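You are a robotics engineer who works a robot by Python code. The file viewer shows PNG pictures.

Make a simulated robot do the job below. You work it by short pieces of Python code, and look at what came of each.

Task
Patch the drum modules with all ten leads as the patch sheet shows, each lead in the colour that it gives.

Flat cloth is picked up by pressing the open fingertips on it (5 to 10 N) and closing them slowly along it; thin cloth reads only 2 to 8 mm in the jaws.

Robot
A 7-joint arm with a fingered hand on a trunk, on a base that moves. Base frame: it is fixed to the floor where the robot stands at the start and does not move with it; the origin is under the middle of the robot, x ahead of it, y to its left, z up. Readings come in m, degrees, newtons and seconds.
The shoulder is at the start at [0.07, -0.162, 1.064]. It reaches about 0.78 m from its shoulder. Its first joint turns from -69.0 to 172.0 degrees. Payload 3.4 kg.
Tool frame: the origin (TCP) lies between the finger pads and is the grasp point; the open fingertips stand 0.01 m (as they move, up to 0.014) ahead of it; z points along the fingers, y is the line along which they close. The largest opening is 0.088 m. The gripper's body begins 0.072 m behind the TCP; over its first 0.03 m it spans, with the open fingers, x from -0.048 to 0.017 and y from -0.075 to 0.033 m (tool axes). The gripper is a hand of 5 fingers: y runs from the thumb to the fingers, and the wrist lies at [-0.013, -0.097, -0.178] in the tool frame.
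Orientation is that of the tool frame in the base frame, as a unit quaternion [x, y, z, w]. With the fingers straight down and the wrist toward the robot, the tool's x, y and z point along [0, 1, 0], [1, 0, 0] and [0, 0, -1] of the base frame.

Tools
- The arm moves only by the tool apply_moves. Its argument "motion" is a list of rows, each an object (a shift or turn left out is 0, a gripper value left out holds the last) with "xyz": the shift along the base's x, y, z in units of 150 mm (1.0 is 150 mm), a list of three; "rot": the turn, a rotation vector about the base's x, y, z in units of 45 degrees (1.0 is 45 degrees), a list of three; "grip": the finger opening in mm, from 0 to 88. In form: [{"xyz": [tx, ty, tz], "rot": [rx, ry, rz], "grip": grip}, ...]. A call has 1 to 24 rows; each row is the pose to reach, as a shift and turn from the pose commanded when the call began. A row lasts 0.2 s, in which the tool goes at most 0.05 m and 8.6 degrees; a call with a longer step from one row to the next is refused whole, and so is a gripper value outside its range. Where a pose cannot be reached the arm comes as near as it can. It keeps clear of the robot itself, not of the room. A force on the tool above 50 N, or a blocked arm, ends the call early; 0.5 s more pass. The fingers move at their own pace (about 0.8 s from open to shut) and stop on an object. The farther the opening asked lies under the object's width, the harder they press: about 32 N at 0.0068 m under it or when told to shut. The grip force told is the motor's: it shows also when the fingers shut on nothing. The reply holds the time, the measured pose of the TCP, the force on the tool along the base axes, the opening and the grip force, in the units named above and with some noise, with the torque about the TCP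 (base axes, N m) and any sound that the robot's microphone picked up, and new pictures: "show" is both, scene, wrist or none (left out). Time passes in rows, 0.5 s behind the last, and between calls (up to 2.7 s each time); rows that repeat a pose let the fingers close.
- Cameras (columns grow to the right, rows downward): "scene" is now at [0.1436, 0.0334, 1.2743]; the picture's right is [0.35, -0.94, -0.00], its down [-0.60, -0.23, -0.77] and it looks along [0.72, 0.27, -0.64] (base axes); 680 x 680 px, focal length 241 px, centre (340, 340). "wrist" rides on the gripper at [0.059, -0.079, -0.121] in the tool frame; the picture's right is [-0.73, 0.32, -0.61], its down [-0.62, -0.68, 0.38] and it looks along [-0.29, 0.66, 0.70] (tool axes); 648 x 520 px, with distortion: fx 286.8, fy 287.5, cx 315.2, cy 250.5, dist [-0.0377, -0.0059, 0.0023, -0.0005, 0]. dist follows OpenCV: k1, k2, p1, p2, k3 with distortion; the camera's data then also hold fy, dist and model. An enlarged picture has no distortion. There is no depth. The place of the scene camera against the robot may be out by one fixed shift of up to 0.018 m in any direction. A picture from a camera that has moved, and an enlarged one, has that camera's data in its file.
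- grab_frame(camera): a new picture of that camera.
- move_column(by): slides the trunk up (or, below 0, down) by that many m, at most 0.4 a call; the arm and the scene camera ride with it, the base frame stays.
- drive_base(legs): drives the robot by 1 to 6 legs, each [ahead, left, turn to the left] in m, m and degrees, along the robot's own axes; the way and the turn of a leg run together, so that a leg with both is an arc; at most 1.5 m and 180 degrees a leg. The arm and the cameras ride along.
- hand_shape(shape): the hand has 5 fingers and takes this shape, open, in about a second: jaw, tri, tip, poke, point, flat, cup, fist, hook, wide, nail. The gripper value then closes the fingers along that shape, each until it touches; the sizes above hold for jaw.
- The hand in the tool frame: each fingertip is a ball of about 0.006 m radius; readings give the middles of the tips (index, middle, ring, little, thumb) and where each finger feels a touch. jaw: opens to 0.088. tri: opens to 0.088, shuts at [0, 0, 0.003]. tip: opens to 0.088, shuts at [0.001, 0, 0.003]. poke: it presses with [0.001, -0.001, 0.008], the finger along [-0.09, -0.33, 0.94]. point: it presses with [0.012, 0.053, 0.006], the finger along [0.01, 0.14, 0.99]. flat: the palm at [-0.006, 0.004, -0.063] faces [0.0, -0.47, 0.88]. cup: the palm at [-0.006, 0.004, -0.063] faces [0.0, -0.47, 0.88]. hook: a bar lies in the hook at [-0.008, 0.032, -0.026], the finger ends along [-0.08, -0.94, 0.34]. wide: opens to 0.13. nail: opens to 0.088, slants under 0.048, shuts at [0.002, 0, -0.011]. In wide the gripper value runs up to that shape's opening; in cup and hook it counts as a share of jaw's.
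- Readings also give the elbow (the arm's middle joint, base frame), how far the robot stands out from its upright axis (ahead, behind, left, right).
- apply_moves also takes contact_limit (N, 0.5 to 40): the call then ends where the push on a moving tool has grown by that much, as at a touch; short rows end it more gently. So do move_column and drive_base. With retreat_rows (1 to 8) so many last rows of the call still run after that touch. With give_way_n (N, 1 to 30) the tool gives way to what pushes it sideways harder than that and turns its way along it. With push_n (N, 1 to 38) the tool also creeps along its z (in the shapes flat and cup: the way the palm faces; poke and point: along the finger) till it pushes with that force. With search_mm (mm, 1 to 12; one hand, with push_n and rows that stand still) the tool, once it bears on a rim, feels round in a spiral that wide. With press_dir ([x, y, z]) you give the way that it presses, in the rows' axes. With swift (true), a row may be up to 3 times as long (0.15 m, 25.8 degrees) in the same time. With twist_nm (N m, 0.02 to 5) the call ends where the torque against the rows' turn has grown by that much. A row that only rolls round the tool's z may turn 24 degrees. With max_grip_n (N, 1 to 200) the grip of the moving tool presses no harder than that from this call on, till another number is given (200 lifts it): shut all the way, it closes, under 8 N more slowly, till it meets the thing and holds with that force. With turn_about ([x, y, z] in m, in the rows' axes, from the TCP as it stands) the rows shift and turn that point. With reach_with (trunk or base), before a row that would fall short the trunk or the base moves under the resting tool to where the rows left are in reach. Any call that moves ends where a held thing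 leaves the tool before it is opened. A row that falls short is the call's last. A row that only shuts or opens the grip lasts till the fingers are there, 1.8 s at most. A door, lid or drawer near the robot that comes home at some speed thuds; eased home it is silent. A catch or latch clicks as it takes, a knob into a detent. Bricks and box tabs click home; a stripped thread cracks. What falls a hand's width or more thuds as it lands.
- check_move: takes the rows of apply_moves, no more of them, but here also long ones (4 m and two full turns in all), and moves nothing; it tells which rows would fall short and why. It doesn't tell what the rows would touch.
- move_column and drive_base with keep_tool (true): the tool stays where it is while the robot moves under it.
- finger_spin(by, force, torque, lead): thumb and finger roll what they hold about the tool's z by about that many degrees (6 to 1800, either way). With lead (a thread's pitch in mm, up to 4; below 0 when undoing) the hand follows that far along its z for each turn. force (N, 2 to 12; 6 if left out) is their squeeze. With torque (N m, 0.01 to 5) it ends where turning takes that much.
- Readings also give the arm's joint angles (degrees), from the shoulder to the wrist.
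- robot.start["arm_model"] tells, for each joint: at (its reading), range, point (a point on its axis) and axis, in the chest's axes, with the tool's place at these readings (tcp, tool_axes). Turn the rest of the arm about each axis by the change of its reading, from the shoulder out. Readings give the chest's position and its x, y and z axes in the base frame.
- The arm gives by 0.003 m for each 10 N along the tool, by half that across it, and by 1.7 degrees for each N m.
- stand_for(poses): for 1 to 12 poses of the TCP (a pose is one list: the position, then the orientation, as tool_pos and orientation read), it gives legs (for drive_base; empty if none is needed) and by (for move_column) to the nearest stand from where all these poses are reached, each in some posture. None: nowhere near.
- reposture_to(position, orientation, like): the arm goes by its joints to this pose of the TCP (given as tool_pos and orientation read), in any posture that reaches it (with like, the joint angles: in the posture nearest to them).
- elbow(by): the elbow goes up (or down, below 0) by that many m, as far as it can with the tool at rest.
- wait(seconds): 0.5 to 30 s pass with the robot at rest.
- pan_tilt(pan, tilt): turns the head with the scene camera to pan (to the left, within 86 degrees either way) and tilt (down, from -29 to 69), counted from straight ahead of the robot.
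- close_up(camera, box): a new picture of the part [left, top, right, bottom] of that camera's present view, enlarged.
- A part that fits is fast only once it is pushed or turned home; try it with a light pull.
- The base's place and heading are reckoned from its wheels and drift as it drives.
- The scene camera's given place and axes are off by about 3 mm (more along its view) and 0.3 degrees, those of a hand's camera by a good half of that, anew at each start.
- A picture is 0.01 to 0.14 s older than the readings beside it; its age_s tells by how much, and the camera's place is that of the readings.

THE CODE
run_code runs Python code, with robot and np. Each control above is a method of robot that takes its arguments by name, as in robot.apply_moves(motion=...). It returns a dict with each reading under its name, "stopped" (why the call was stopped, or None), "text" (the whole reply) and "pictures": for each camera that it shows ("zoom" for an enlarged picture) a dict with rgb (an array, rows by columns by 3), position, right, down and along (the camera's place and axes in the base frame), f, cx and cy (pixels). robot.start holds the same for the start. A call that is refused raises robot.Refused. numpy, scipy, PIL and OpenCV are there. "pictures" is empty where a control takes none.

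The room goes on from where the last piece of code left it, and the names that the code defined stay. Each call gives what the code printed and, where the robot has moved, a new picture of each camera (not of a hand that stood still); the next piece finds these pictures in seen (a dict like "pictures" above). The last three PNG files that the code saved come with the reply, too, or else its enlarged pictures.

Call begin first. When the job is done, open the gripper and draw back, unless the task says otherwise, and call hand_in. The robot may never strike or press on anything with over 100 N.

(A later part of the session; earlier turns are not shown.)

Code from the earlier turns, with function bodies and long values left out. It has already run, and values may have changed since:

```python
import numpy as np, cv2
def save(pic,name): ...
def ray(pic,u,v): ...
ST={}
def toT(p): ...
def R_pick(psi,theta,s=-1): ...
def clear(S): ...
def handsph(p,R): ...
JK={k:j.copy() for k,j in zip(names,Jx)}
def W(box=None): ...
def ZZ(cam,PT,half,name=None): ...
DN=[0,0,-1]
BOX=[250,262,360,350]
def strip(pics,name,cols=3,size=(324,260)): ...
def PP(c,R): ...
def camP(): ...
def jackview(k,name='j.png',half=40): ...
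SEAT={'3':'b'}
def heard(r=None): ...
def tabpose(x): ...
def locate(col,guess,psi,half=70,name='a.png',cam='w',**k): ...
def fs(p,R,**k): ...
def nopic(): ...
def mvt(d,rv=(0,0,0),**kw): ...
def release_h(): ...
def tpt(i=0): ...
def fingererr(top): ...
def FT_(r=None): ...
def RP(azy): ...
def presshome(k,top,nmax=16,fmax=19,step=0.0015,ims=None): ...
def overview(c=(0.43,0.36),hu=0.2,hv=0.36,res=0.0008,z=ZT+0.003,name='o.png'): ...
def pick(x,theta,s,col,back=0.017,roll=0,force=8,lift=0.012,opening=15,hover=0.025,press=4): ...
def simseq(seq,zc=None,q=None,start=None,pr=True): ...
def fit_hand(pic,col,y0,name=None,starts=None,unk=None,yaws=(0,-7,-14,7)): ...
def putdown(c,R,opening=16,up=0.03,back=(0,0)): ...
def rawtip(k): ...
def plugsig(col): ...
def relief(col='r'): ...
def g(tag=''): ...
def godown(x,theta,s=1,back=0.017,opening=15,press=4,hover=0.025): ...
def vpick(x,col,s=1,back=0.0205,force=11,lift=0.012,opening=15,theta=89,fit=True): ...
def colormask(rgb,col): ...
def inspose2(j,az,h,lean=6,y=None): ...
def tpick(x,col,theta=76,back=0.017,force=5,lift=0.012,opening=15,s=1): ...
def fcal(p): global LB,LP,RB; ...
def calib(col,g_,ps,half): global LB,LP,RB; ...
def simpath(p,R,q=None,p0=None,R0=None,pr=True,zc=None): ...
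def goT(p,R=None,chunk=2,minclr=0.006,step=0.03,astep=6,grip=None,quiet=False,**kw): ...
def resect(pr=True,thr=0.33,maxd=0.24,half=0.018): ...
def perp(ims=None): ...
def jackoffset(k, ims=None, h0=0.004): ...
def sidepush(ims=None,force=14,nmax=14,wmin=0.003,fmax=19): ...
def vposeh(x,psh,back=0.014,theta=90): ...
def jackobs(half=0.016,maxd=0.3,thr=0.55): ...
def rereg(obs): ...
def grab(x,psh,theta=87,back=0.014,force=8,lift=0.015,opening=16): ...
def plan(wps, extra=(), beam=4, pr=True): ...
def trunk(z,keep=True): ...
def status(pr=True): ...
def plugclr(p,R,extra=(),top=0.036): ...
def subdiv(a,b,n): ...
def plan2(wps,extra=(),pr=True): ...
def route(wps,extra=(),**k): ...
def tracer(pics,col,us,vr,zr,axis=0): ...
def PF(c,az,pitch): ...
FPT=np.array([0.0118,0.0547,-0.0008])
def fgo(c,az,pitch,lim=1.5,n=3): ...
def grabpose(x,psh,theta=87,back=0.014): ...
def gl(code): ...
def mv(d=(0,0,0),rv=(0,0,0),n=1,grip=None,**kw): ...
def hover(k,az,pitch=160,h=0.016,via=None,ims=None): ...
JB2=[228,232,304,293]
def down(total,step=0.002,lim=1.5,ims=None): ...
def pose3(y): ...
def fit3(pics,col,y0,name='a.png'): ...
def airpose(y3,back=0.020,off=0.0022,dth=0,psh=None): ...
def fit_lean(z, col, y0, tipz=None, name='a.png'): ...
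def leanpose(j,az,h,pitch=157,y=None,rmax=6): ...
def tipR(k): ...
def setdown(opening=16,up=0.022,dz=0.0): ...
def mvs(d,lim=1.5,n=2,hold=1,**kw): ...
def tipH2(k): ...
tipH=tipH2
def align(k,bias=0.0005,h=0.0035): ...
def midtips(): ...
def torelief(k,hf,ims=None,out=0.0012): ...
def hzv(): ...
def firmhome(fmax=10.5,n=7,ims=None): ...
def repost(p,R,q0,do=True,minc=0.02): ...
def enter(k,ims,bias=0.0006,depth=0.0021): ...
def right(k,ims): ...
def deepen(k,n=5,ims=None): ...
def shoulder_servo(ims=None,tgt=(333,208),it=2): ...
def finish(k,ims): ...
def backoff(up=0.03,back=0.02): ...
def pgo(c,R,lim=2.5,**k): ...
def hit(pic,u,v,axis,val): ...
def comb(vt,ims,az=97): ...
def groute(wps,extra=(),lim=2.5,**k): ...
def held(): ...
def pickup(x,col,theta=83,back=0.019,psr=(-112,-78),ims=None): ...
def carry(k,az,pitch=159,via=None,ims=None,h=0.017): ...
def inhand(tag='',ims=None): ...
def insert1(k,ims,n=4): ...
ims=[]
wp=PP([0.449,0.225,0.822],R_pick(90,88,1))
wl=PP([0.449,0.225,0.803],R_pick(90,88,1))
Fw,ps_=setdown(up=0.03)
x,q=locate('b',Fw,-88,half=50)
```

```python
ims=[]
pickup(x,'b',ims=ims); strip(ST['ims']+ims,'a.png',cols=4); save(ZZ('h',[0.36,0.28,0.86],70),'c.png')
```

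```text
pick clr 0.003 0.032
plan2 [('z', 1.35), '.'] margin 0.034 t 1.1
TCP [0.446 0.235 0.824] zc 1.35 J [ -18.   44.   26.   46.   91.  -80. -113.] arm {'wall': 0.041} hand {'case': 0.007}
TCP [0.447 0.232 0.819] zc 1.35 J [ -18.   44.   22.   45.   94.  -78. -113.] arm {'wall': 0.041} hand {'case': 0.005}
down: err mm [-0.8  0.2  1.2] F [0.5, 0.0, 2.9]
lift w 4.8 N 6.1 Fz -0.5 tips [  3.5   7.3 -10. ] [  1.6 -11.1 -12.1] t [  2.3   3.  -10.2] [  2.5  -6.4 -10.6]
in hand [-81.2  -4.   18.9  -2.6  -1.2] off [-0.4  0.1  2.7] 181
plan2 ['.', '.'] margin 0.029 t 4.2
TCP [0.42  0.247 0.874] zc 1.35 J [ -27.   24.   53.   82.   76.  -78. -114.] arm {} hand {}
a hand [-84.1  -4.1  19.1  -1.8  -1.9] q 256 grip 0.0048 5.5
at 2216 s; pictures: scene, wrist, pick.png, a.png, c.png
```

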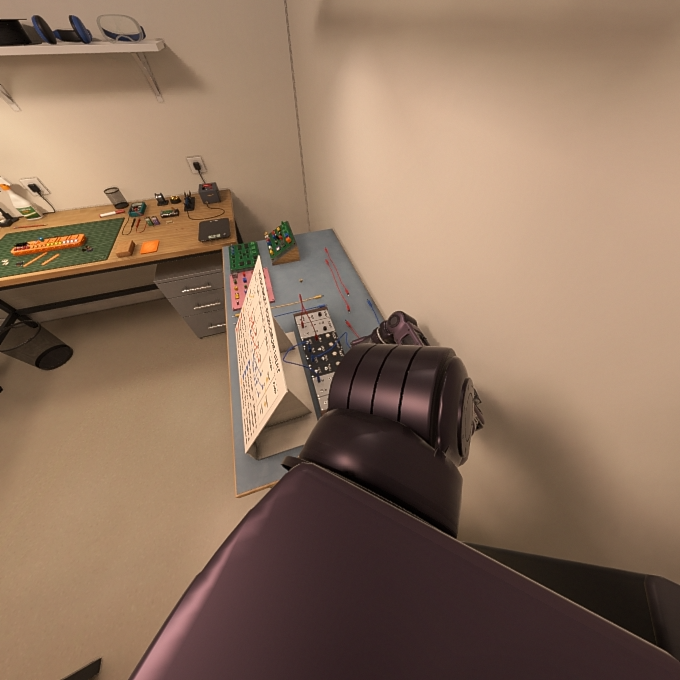

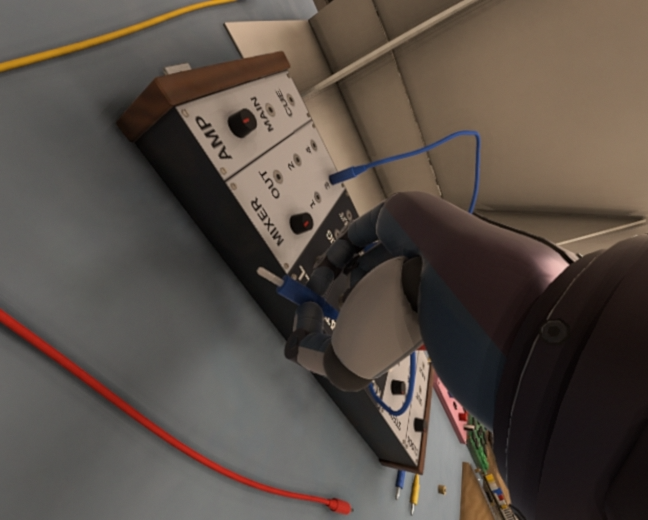

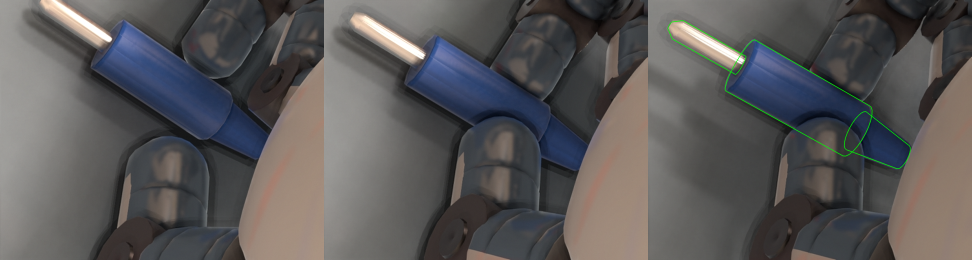

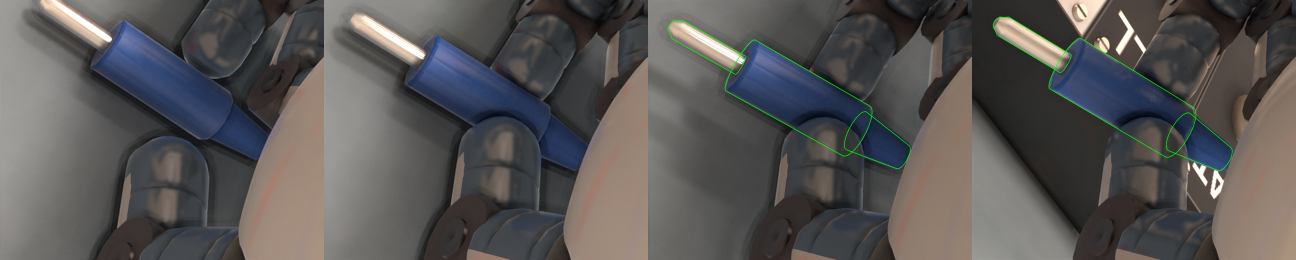

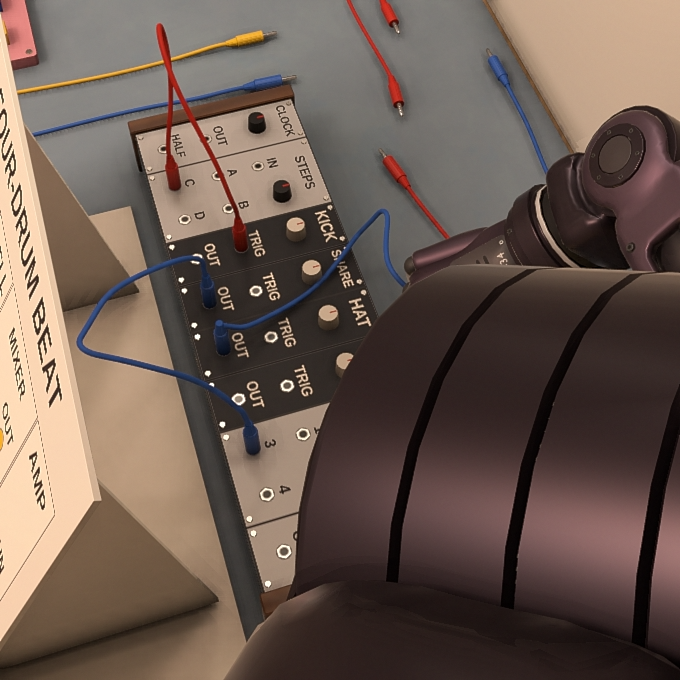

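```python
ims=[]
o=carry('4',124,159,ims=ims); jackview('4',half=30); save(ZZ('h',[0.33,0.26,0.88],70),'c.png')
```

```text
plan2 ['.'] margin 0.057 t 1.1
TCP [0.345 0.177 0.914] zc 1.35 J [ -34.    1.   56.  101.   93.  -74. -159.] arm {} hand {}
b hand [-84.5  -3.7  18.8  -2.6  -1.5] q 183 grip 0.0048 6.0
clr {'3': 0.0143} 0.006
plan2 [('z', 1.21), '.'] margin 0.064 t 0.8
TCP [0.27  0.205 0.895] zc 1.21 J [ -34.    7.   52.  118.  101.  -69. -148.] arm {} hand {}
hover hand [-83.7  -3.6  19.   -2.4  -1.8] q 160 grip 0.0048 5.4
tip [-0.7  0.2 18.5] depth 0.7 side 0.1 n 9 reg [ 0.8  0.4 -0.6] axis [  8.1 -12.6] camz 32
tip [-0.7  0.2 18.5] depth 0.7 side 0.1 n 9 reg [ 0.8  0.4 -0.6] axis [  8.1 -12.6] camz 32
 hand [-83.2  -3.6  18.9  -2.7  -1.6] q 158 grip 0.0048 6.0
tip [-0.3  0.7  7.4] depth 0.6 side -0.5 n 7 reg [ 1.2  1.1 -0.2] axis [  7.9 -12.2] camz 21
 hand [-83.5  -3.7  18.9  -2.5  -1.8] q 162 grip 0.0048 6.0
tip [0.2 0.2 3.6] depth -0.1 side -0.3 n 5 reg [ 0.4  1.1 -0.5] axis [  8.1 -12.4] camz 17
 hand [-83.3  -3.6  18.9  -2.4  -1.8] q 162 grip 0.0048 6.3
tip [-0.6  1.1  3.4] depth 1.0 side -0.8 n 5 reg [ 2.2  0.1 -0. ] axis [  7.9 -12.2] camz 17
 w 4.8 N 6.3 Fz 0.6 tips [  3.5   7.3 -10. ] [  1.6 -11.1 -12.1] t [  2.7   3.4 -10.3] [  2.2  -6.8 -10.6]
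at 2236 s; pictures: scene, wrist, j.png, c.png
```

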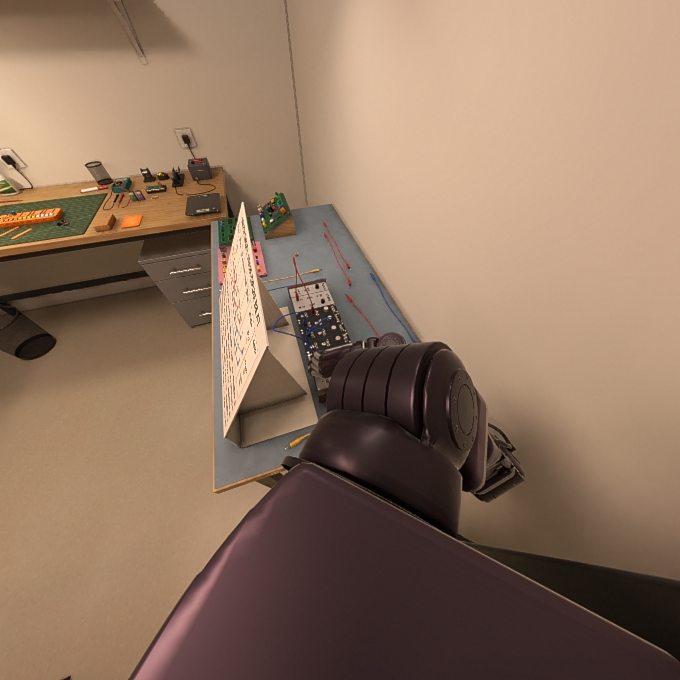

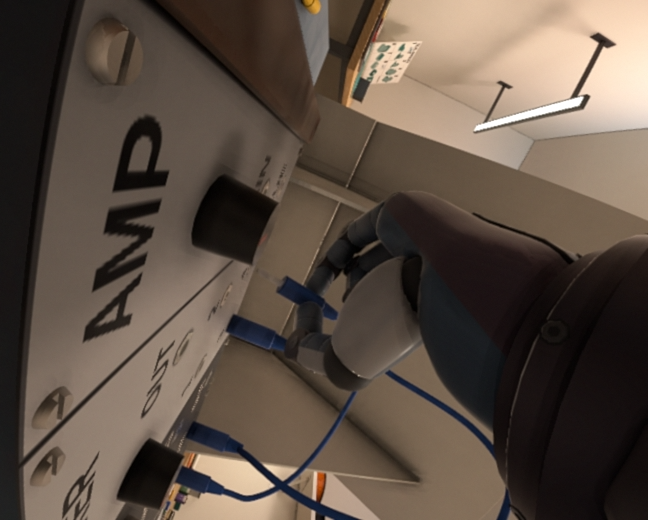

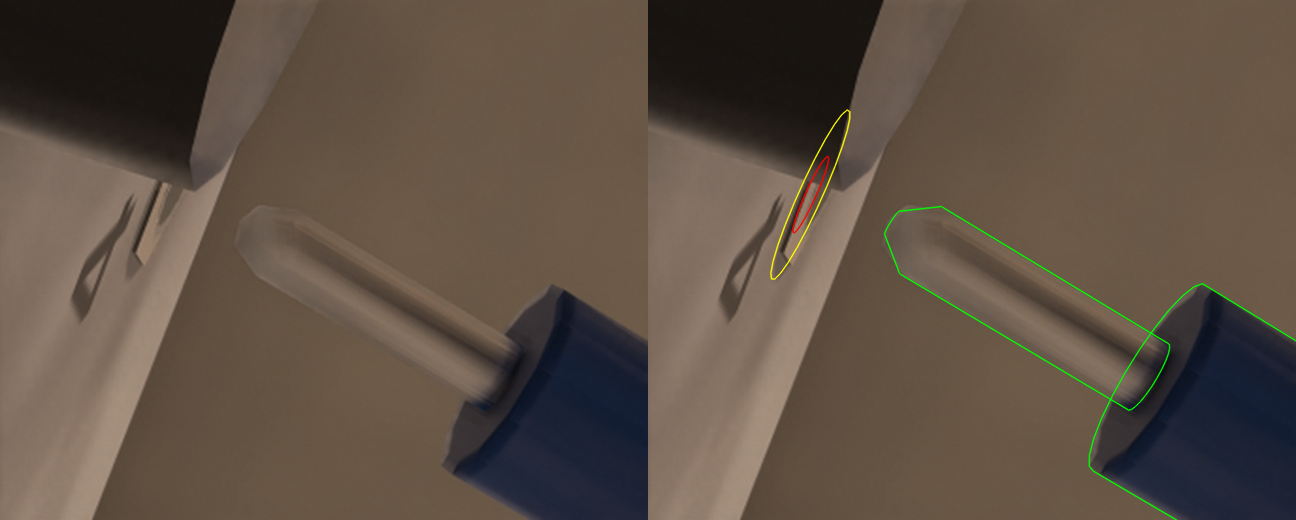

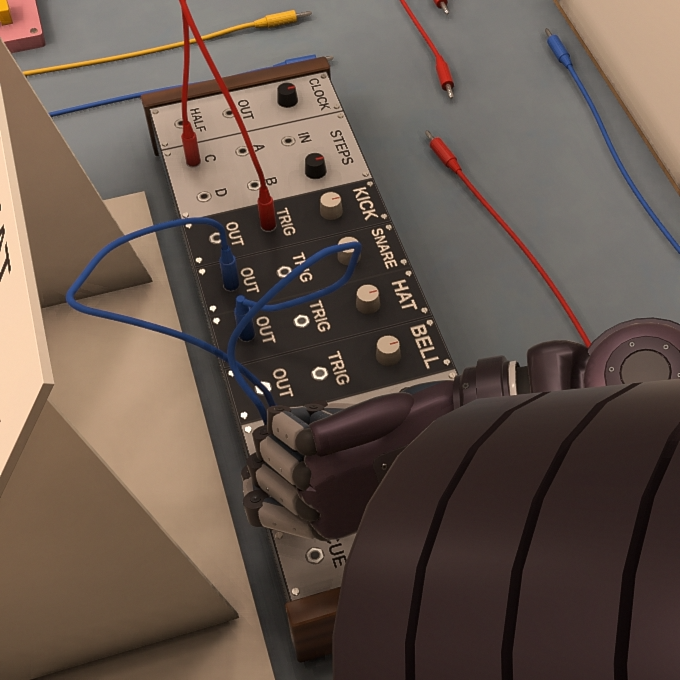

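```python
p_,R_=leanpose(JK['4'],127.5,0.007,159); print(plugclr(*leanpose(JK['4'],127.5,-0.003,159),top=0.05),clear(handsph(*leanpose(JK['4'],127.5,-0.008,159)))['case'])
route([(p_,R_)],step=0.02,astep=3); inhand(); o=align('4'); jackview('4',half=30)
```

```text
{'3': 0.0144} 0.01
plan2 ['.'] margin 0.054 t 0.4
TCP [0.27  0.205 0.881] zc 1.21 J [ -38.   12.   47.  113.  108.  -66. -156.] arm {} hand {'case': 0.013}
 hand [-84.7  -4.4  19.   -2.7  -1.7] q 157 grip 0.0048 6.0
tip [1.2 0.6 5.7] depth -1.0 side -1.0 n 5 reg [ 1.1  1.2 -0.4] axis [  9.6 -11.7] camz 17
 hand [-83.4  -3.6  19.   -2.4  -1.8] q 166 grip 0.0048 6.0
tip [-1.1 -0.1  8.8] depth 1.0 side 0.4 n 7 reg [ 1.8 -0.4 -1.7] axis [  8.2 -11.3] camz 21
 hand [-83.   -3.4  18.8  -2.9  -1.5] q 159 grip 0.0048 5.6
tip [-4.6  0.6  2.2] depth 4.6 side 0.8 n 2 reg [ 1.8 -0.4 -1.7] axis [ 8.3 -9.9] camz 13
 hand [-83.1  -3.5  18.9  -2.7  -1.6] q 160 grip 0.0048 5.5
tip [ 2.8 -0.9  4.8] depth -2.9 side -0.1 n 5 reg [ 2.2  0.8 -0.1] axis [  7.8 -11.1] camz 16
at 2240 s; pictures: scene, wrist, j.png
```

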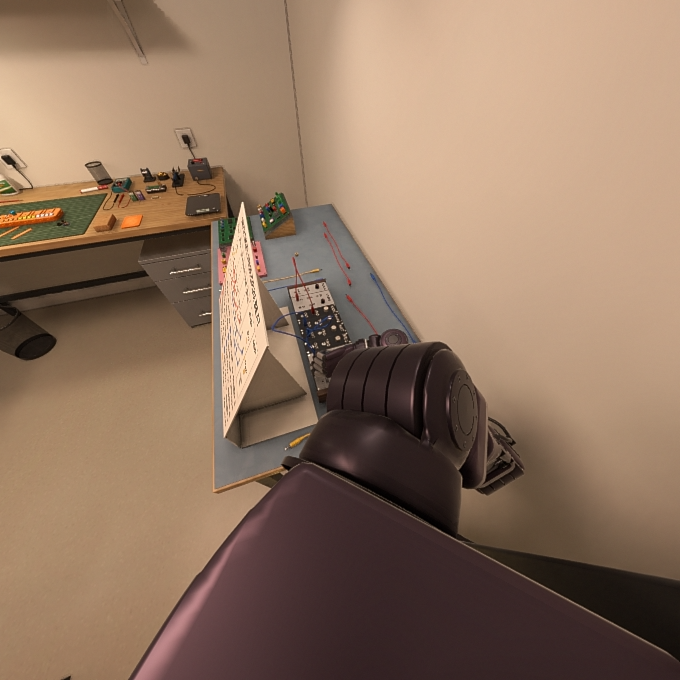

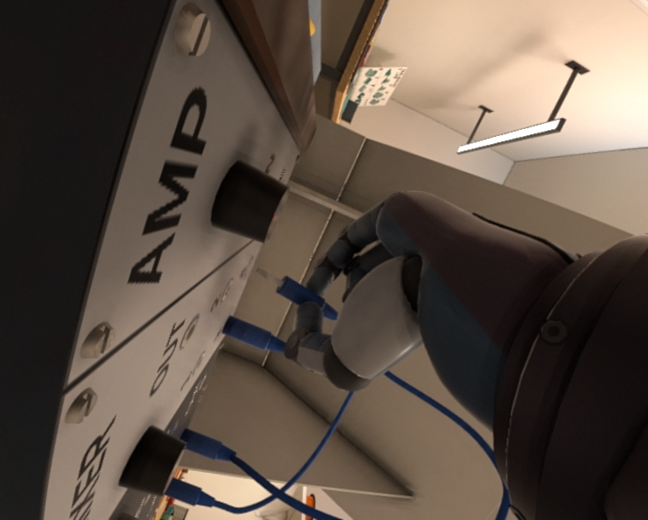

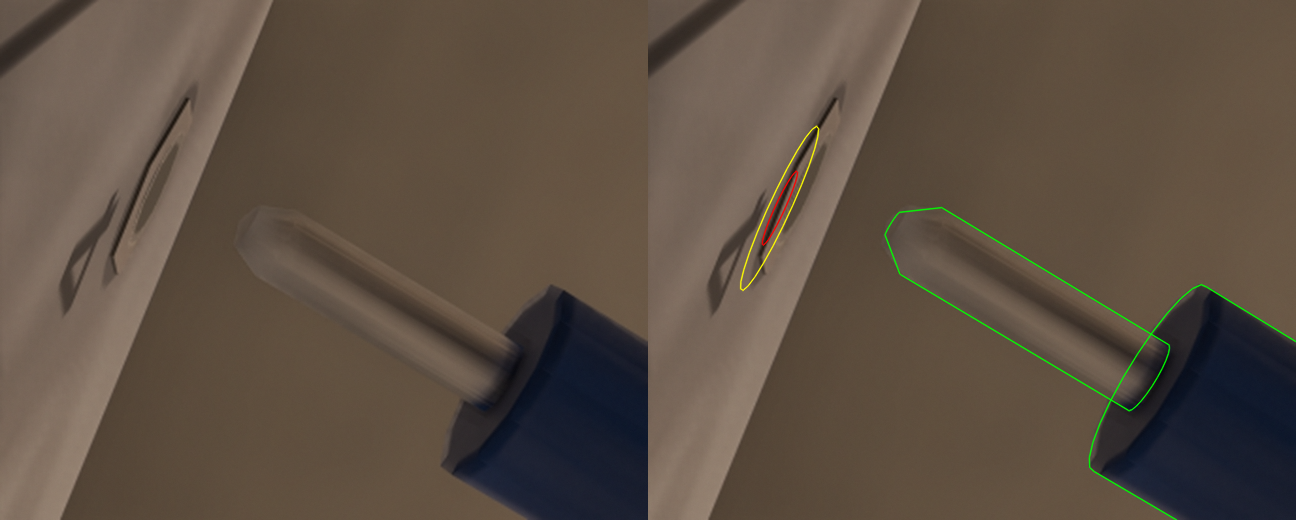

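```python
e,dv,side,ax=tipH('4'); r=mvs(-e+[0,0,0.0045]+dv*0.0005); inhand(); e,dv,side,ax=tipH('4'); jackview('4',half=30)
```

```text
tip [ 2.9 -1.   4.8] depth -3.0 side -0.1 n 5 reg [ 2.3  0.6 -0.1] axis [  7.8 -11.1] camz 16
 hand [-83.2  -3.6  18.9  -2.6  -1.7] q 160 grip 0.0048 6.1
tip [-0.   0.7  4.6] depth 0.2 side -0.7 n 5 reg [ 1.8  1.1 -0.4] axis [  8.  -11.1] camz 16
at 2241 s; pictures: scene, wrist, j.png
```

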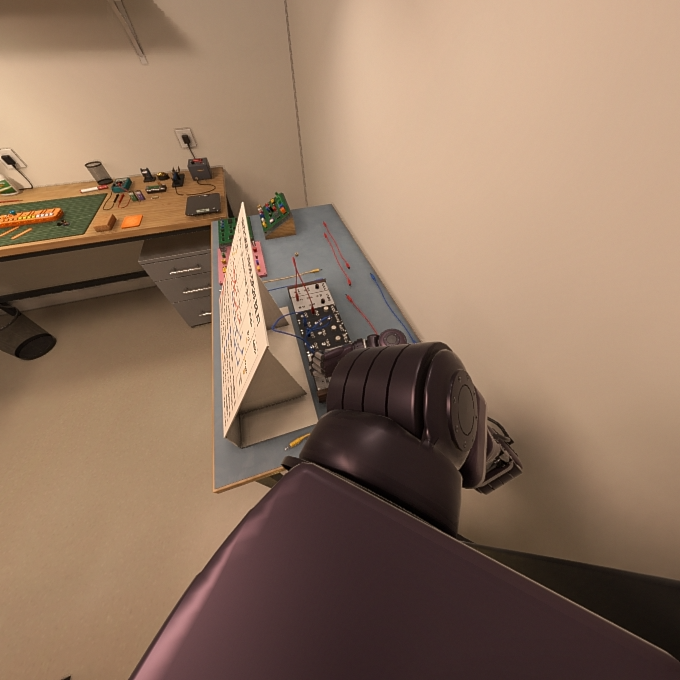

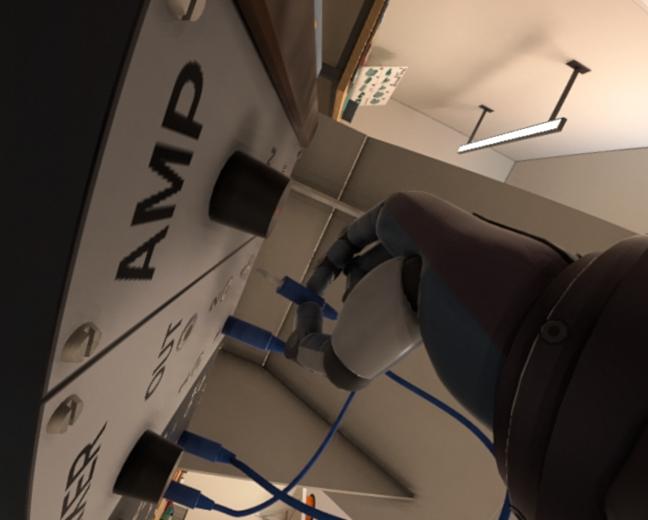

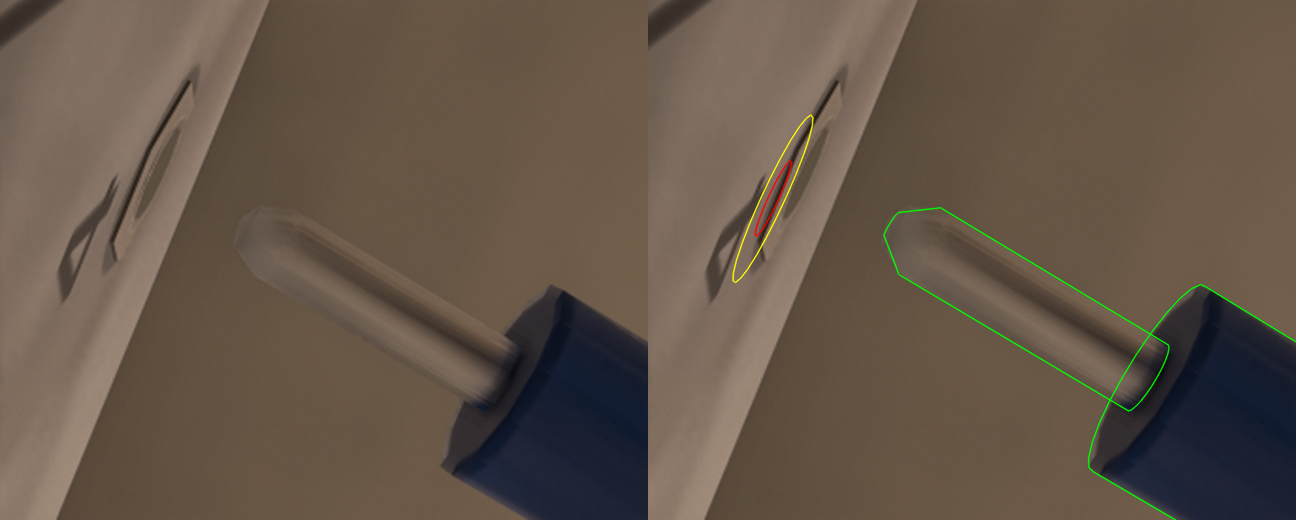

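```python
def enter(k,ims,bias=0.0006,depth=0.0021):
    e,dv,side,ax=tipH(k); d=-e+dv*bias; d[2]=0
    if np.linalg.norm(d)>0.0004:
        mvs(d); e,dv,side,ax=tipH(k)
    ims.append(W(JB2)); y0=ST['y'].copy(); tot=e[2]+depth; n=int(np.ceil(tot/0.0014))
    r,d=down(tot,step=tot/n,lim=1.2); ims.append(W(JB2)); inhand('',ims)
    if abs(ST['y'][0]-y0[0])>4.5: print('fit doubtful, keep y0'); ST['y']=y0
    e=tipR(k); print('tip',(e*1000).round(1))
    return e
ims=[]; ok=insert1('4',ims); print(ok); strip(ims,'a.png',cols=4)
```

```text
tip [-0.1  0.7  4.6] depth 0.3 side -0.7 n 5 reg [ 1.7  1.2 -0.4] axis [  8. -11.] camz 16
tip [-1.   0.5  4.5] depth 1.2 side -0.1 n 5 reg [ 0.7  1.  -0.4] axis [  8.1 -11.1] camz 16
1.3 [-0.1, 0.4, -0.5] None 0.0048 | 2.6 [-0.5, 0.9, -0.4] None 0.0048 | 4.0 [0.5, -0.6, 0.2] None 0.0048 | 5.3 [0.3, -0.6, -0.9] None 0.0048 | 6.6 [0.4, -0.5, 0.9] None 0.0048 | 
 hand [-73.8   2.2  18.   -3.3  -1.3] q 166 grip 0.0048 5.7
fit doubtful, keep y0
tip [-2.7  0.5 -1.2]
draw [ 5.  -6.7  0. ]
[-0.1 -0.7  0.4] 0.0048 | [-0.5  0.3  0.6] 0.0048 | [-0.7 -0.   0. ] 0.0047 | [-0.3  0.4  0. ] 0.0046 |  hand [-69.2  -3.1  18.8  -2.9  -1.8] q 156 grip 0.0046 5.4
[-1.8 -0.  -1.4] [-0.8 -0.5]
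 w 4.6 N 5.4 Fz 0.0 tips [ 4.2  5.6 -9.7] [  1.6 -11.1 -12.1] t [ 2.9  2.7 -8.7] [ 2.7 -6.6 -9.7]
[-0.3  0.4  1.9] 0.0046 [] | [ 0.4 -0.4  2.6] 0.0046 [] | [ 0.4 -0.3  1.9] 0.0046 [] | [-0.2 -0.3  2.5] 0.0046 [] | hf 6.9
tip [-1.4  0.1  0.6] depth 1.3 side 0.4 n 5 reg [ 0.7  0.5 -0.1] axis [-0.8 -0.6] camz 13
shift [1.6 2.2 0.2]
 hand [-71.6  -4.5  26.2  -2.3   0.6] q 163 grip 0.0107 0.0
outward offset mm 1.6 back 26.4
True
at 2254 s; pictures: scene, wrist, a.png
```

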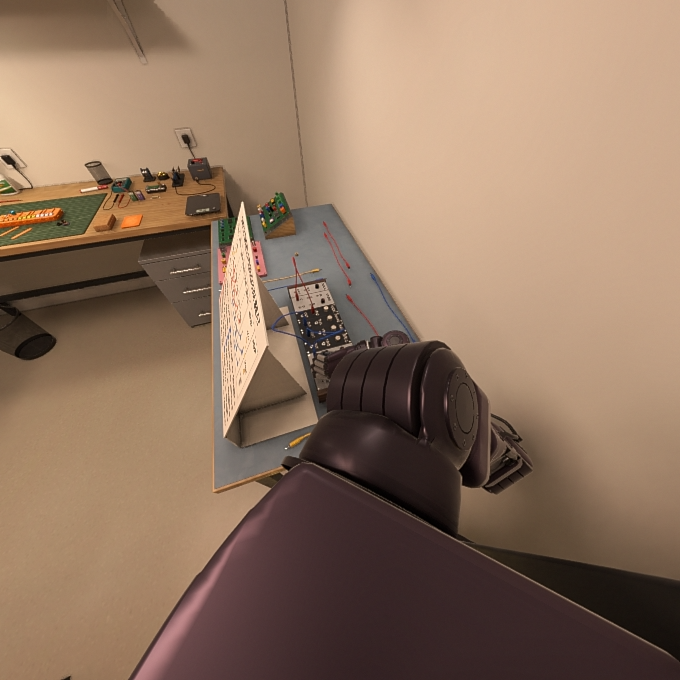

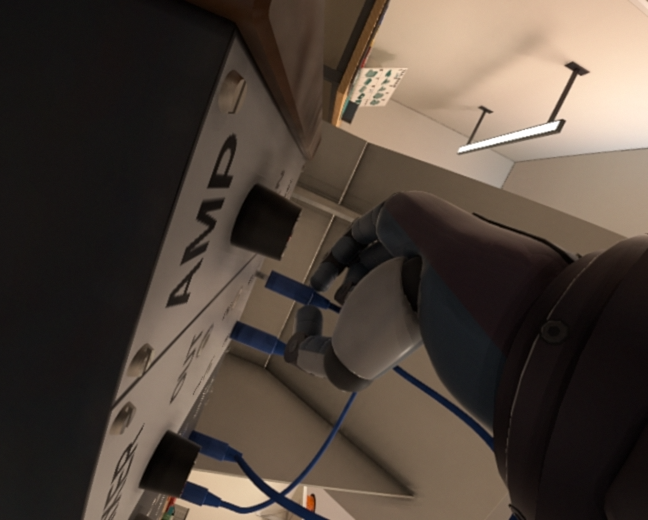

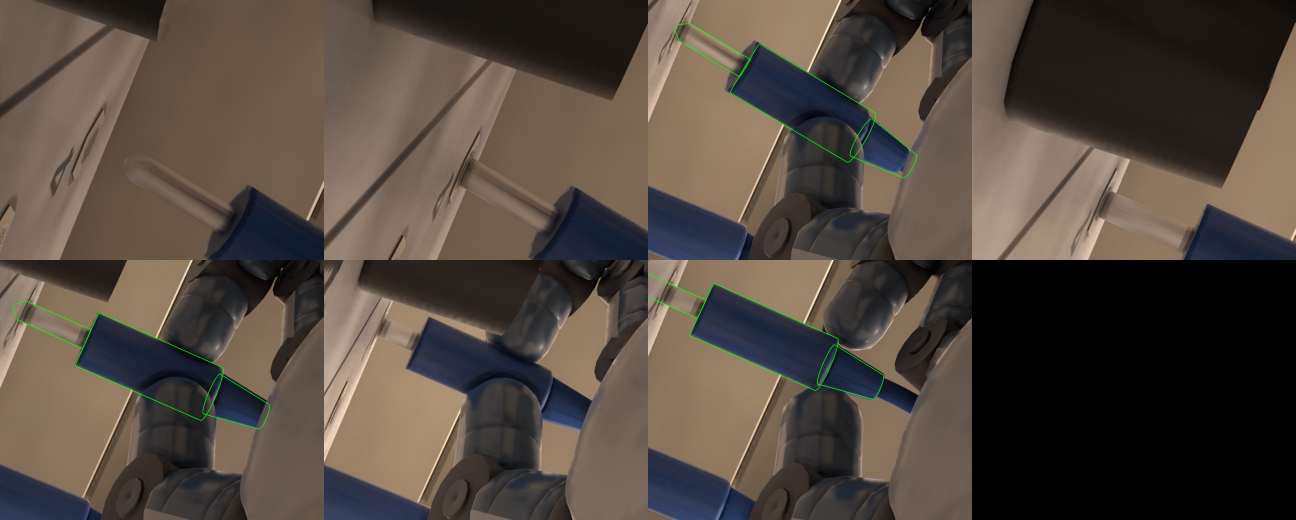

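```python
def sidepush(ims=None,force=14,nmax=14,wmin=0.003,fmax=19):
    r=mv(grip=0,n=6,max_grip_n=force); g('firm')
    if r['grip_width']<wmin or r['grasp_force']<2: return False
    for i in range(nmax):
        r=mv([0,0,-0.0015],n=2); print(i,FT_().round(1),r['grip_width'],r['grasp_force'],heard(),end=' | ')
        if heard(): print(); return True
        if r['force'][2]>fmax or r['grip_width']<wmin or np.hypot(*FT_()[:2])>6: break
    print(); return False
ims=[]; shoulder_servo(ims); ok=finish('4',ims); strip(ims,'a.png',cols=3,size=(432,347)); print(SEAT)
```

```text
shoulder [356. 208.] move mm [-1.5  1.7]
 hand [-72.3  -5.   28.   -4.1   0.6] q 161 grip 0.0107 0.1
shoulder [330. 208.] move mm [ 0.2 -0.2]
shut w 3.0 N 4.8 Fz 2.6 tips [  4.2   6.9 -10.4] [  2.4  -9.8 -11.4] t [ 6.   4.6 -5. ] [ 4.8 -5.9 -6.1]
firm w 2.4 N 6.8 Fz -0.1 tips [  3.3   7.7 -10.3] [  1.9  -9.2 -11.7] t [ 5.1  3.4 -5. ] [ 5.5 -5.9 -5.8]
0 [0.4 0.6 3. ] 0.0024 6.6 [] | 1 [-0.  -0.3  4. ] 0.0024 6.4 [] | 2 [0.7 0.9 6. ] 0.0025 6.2 [] | 3 [ 0.1 -0.5  7. ] 0.0025 6.1 [] | 4 [-0.1 -1.1  9. ] 0.0026 6.6 [] | 5 [-1.  -1.3  5.9] 0.0026 6.5 [] | 6 [-0.1 -0.5  6.2] 0.0026 6.5 [] | 7 [-0.5 -0.9  7.7] 0.0026 5.8 ['heard: snap'] | 
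snap True
[ 0.1 -1.4  9.6] 0.0033 [] | [-0.6 -2.1  4.6] 0.0035 [] | [ 0.6 -2.3  5.8] 0.0035 [] | [-0.7 -2.5  6.1] 0.0035 [] | unloaded [-0.3, -3.0, 1.3]
{'3': 'b', 'SO': 'b', 'KT': 'r', 'C': 'r', 'HO': 'b', '4': 'b'}
at 2267 s; pictures: scene, wrist, a.png
```

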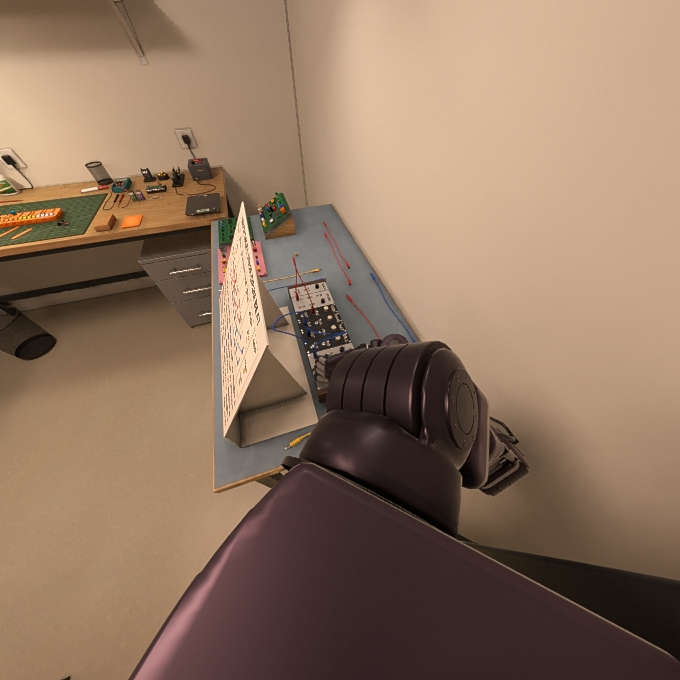

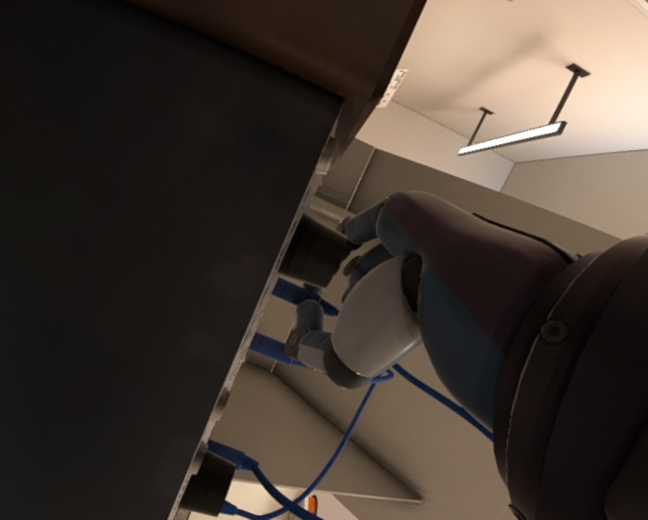

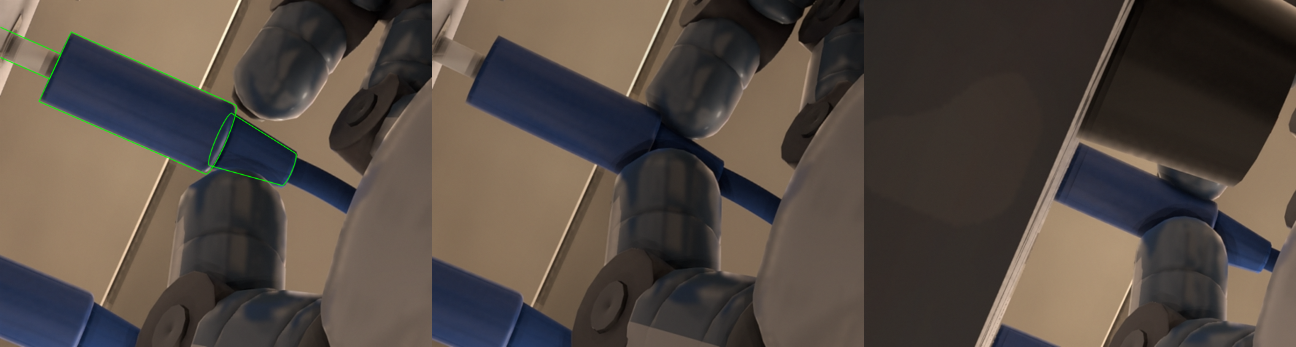

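```python
r=mv(grip=18,n=3,max_grip_n=5); r=mv([0,0,0.008],n=3,contact_limit=2.5); print(r['stopped'],FT_())
save(W(),'a.png'); save(W([280,270,530,470]),'b.png'); save(ZZ('h',[0.32,0.25,0.89],55),'c.png')
```

```text
None [-0.5271 -0.2494  0.    ]
at 2270 s; pictures: scene, wrist, a.png, b.png, c.png
```

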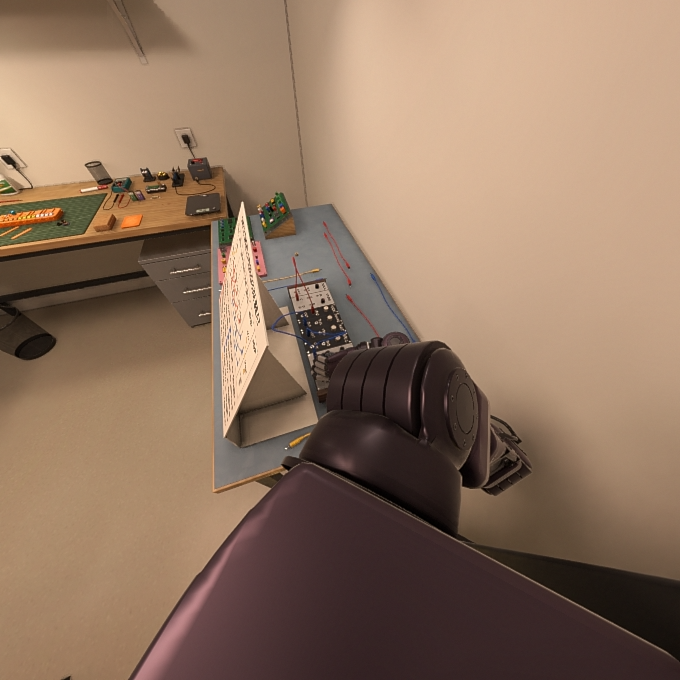

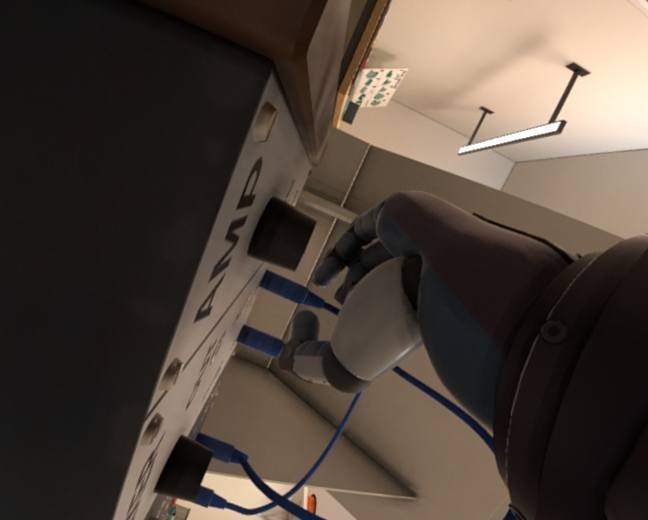

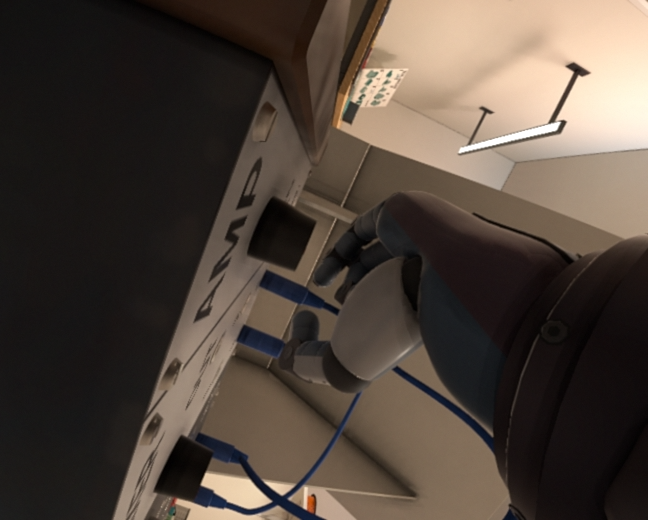

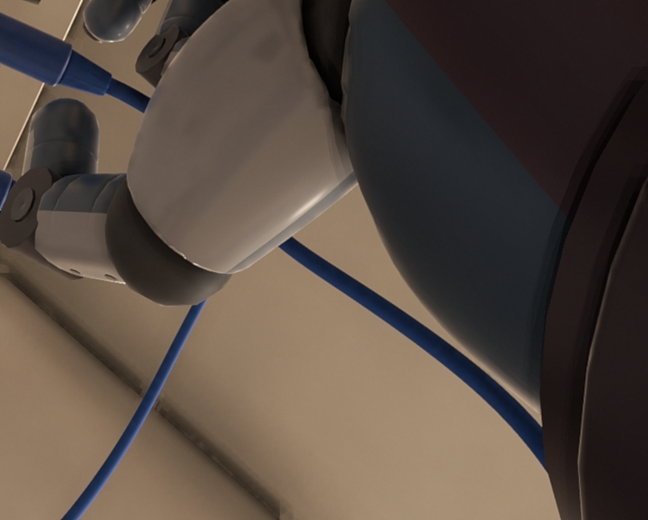

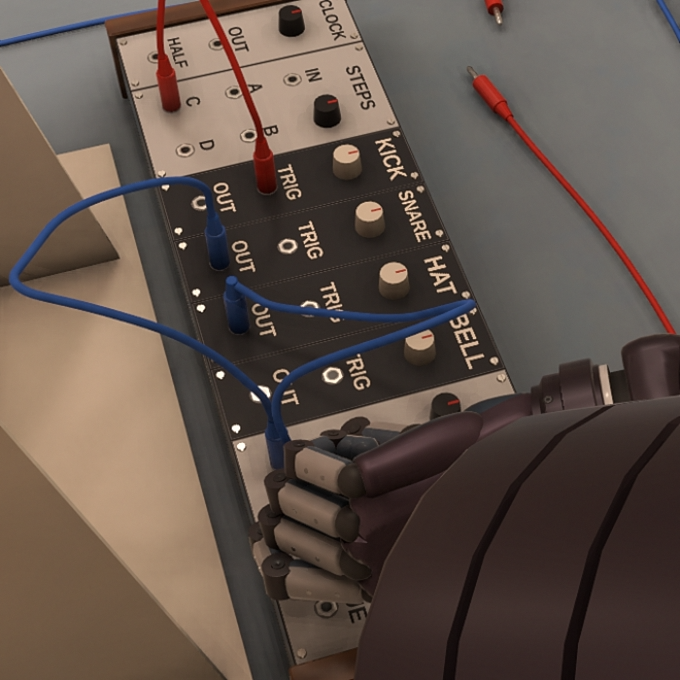

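```python
r=mv(-hzv()*0.022+[0.0,0,0.004],n=4,contact_limit=2.5); print(r['stopped'],FT_())
r=mv(-hzv()*0.025+[0.0,0,0.025],n=4,contact_limit=2.5); print(r['stopped'],FT_()); status()
a=W(); c=ZZ('h',[0.32,0.25,0.89],55); save(a,'a.png'); save(c,'c.png')
```

```text
None [-0.4079 -0.0602 -0.6   ]
None [-0.8146 -1.1254  0.    ]
TCP [0.308 0.161 0.901] zc 1.21 J [ -48.    8.   52.  118.  115.  -69. -159.] arm {'wall': 0.035} hand {}
at 2273 s; pictures: scene, wrist, a.png, c.png
```

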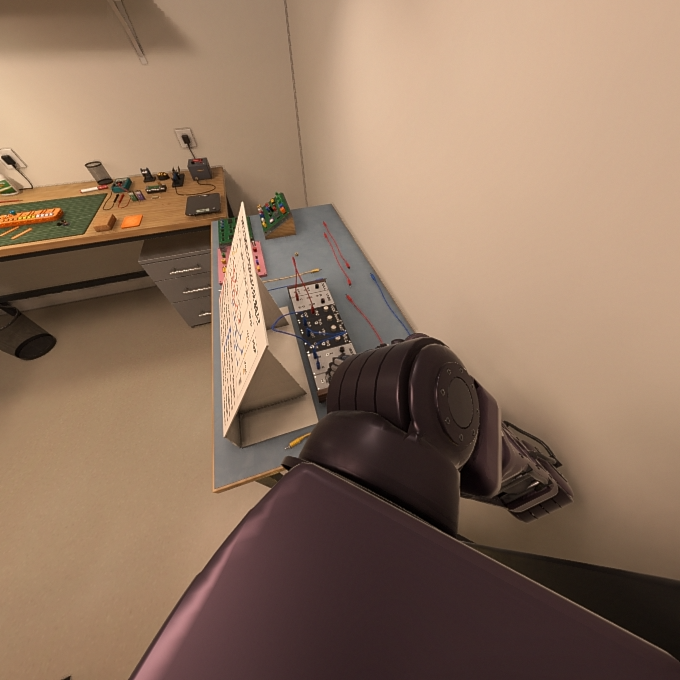

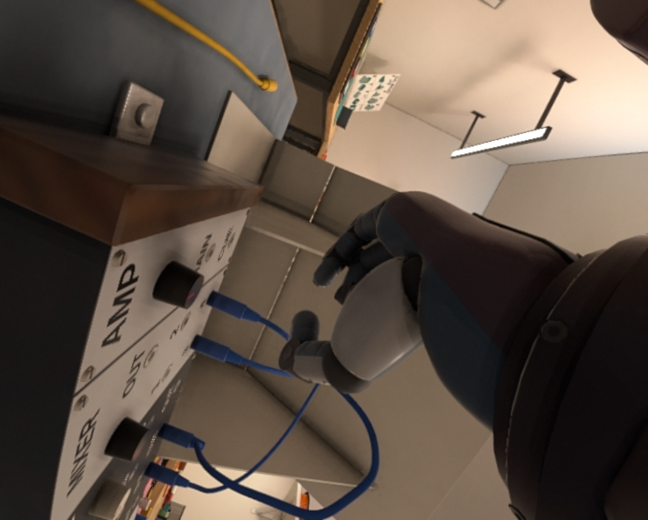

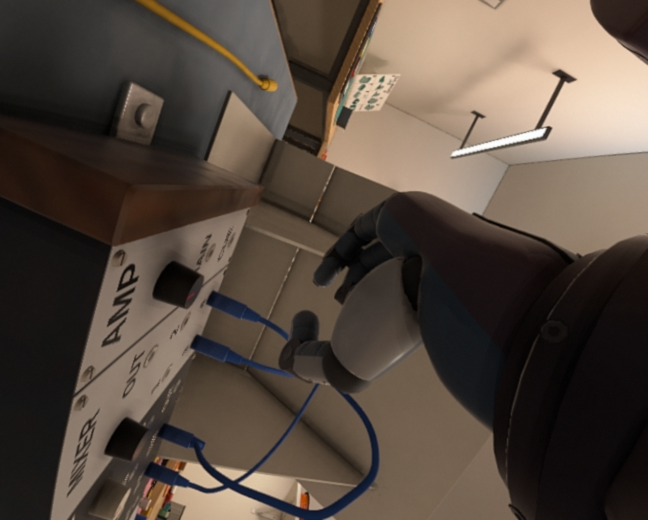

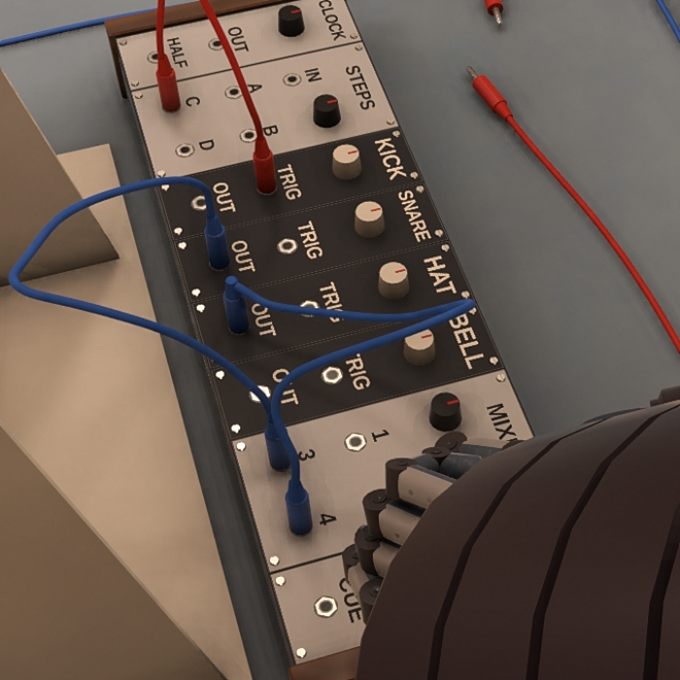

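```python
a2=W([150,300,420,517])
def tri(p1,uv1,p2,uv2):
    A=np.zeros((3,3)); b=np.zeros(3)
    for p,uv in ((p1,uv1),(p2,uv2)):
        d=ray(p,*uv) if False else None
    return None
T1=tracer([a,c],'b',np.arange(0.29,0.40,0.01),(0.2,0.33),(0.86,0.99)); print(T1.round(3))
print(FPT)
```

```text
[[ 0.29   0.295  0.877 18.7  ]
 [ 0.3    0.284  0.878 12.731]
 [ 0.31   0.277  0.881  8.879]
 [ 0.32   0.257  0.869 35.923]
 [ 0.33   0.275  0.872 26.154]
 [ 0.34   0.26   0.868 32.566]
 [ 0.35   0.203  0.954 30.074]
 [ 0.36   0.225  0.925 33.086]
 [ 0.37   0.2    0.86   0.   ]
 [ 0.38   0.2    0.86   0.   ]
 [ 0.39   0.2    0.86   0.   ]
 [ 0.4    0.2    0.86   0.   ]]
[ 0.0118  0.0547 -0.0008]
at 2273 s; pictures: 4377_zoom.png
```

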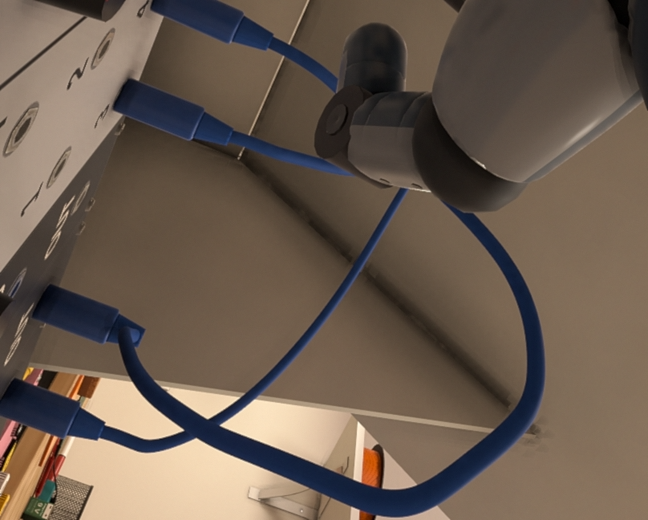

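```python
def densify(pts,n=120):
    pts=np.array(pts,float); s=np.r_[0,np.cumsum(np.linalg.norm(np.diff(pts,axis=0),axis=1))]; t=np.linspace(0,s[-1],n)
    from scipy.interpolate import CubicSpline
    return CubicSpline(s,pts)(t)
def curve3(p1,l1,p2,l2,n=25):
    A=densify(l1,n); B=densify(l2,300)
    R1=[ray(p1,*x) for x in A]; R2=[ray(p2,*x) for x in B]; o1=R1[0][0]; o2=R2[0][0]
    D1=np.array([r[1] for r in R1]); D2=np.array([r[1] for r in R2]); N=np.cross(D1[:,None],D2[None]); nn=np.linalg.norm(N,axis=2)
    C=np.abs(N@(o2-o1))/nn
    acc=C.copy(); bk=np.zeros(C.shape,int)
    for i in range(1,len(A)):
        m=np.minimum.accumulate(acc[i-1]); idx=np.array([acc[i-1][:j+1].argmin() for j in range(len(B))]); acc[i]+=m; bk[i]=idx
    j=acc[-1].argmin(); out=[]
    for i in range(len(A)-1,-1,-1):
        t=np.linalg.lstsq(np.c_[D1[i],-D2[j]],o2-o1,rcond=None)[0]; out.append(np.r_[toT((o1+t[0]*D1[i]+o2+t[1]*D2[j])/2),C[i,j]*1000]); j=bk[i,j]
    return np.array(out[::-1])
L=curve3(a2,[(125,335),(135,370),(190,425),(280,470),(380,502),(440,488),(510,430),(535,380),(525,300),(495,250),(455,210)],c,[(233,283),(250,298),(310,310),(400,318),(455,308),(470,300),(455,315),(400,337),(330,360),(290,380),(277,410),(288,450),(295,480)],n=20)
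print(L.round(3))
```

```text
[[0.292 0.291 0.876 0.046]
 [0.315 0.273 0.883 0.055]
 [0.33  0.26  0.891 0.046]
 [0.341 0.249 0.898 0.03 ]
 [0.348 0.24  0.905 0.133]
 [0.354 0.234 0.911 0.198]
 [0.357 0.23  0.917 0.167]
 [0.36  0.226 0.923 0.188]
 [0.363 0.222 0.929 0.388]
 [0.364 0.218 0.934 0.244]
 [0.363 0.214 0.94  0.046]
 [0.361 0.21  0.944 0.106]
 [0.358 0.206 0.948 0.112]
 [0.354 0.202 0.952 0.032]
 [0.349 0.198 0.954 0.22 ]
 [0.342 0.196 0.954 0.161]
 [0.332 0.197 0.954 0.087]
 [0.323 0.198 0.951 0.074]
 [0.314 0.2   0.947 0.122]
 [0.304 0.203 0.942 0.112]]
at 2273 s; pictures: none, as the robot has not moved
```

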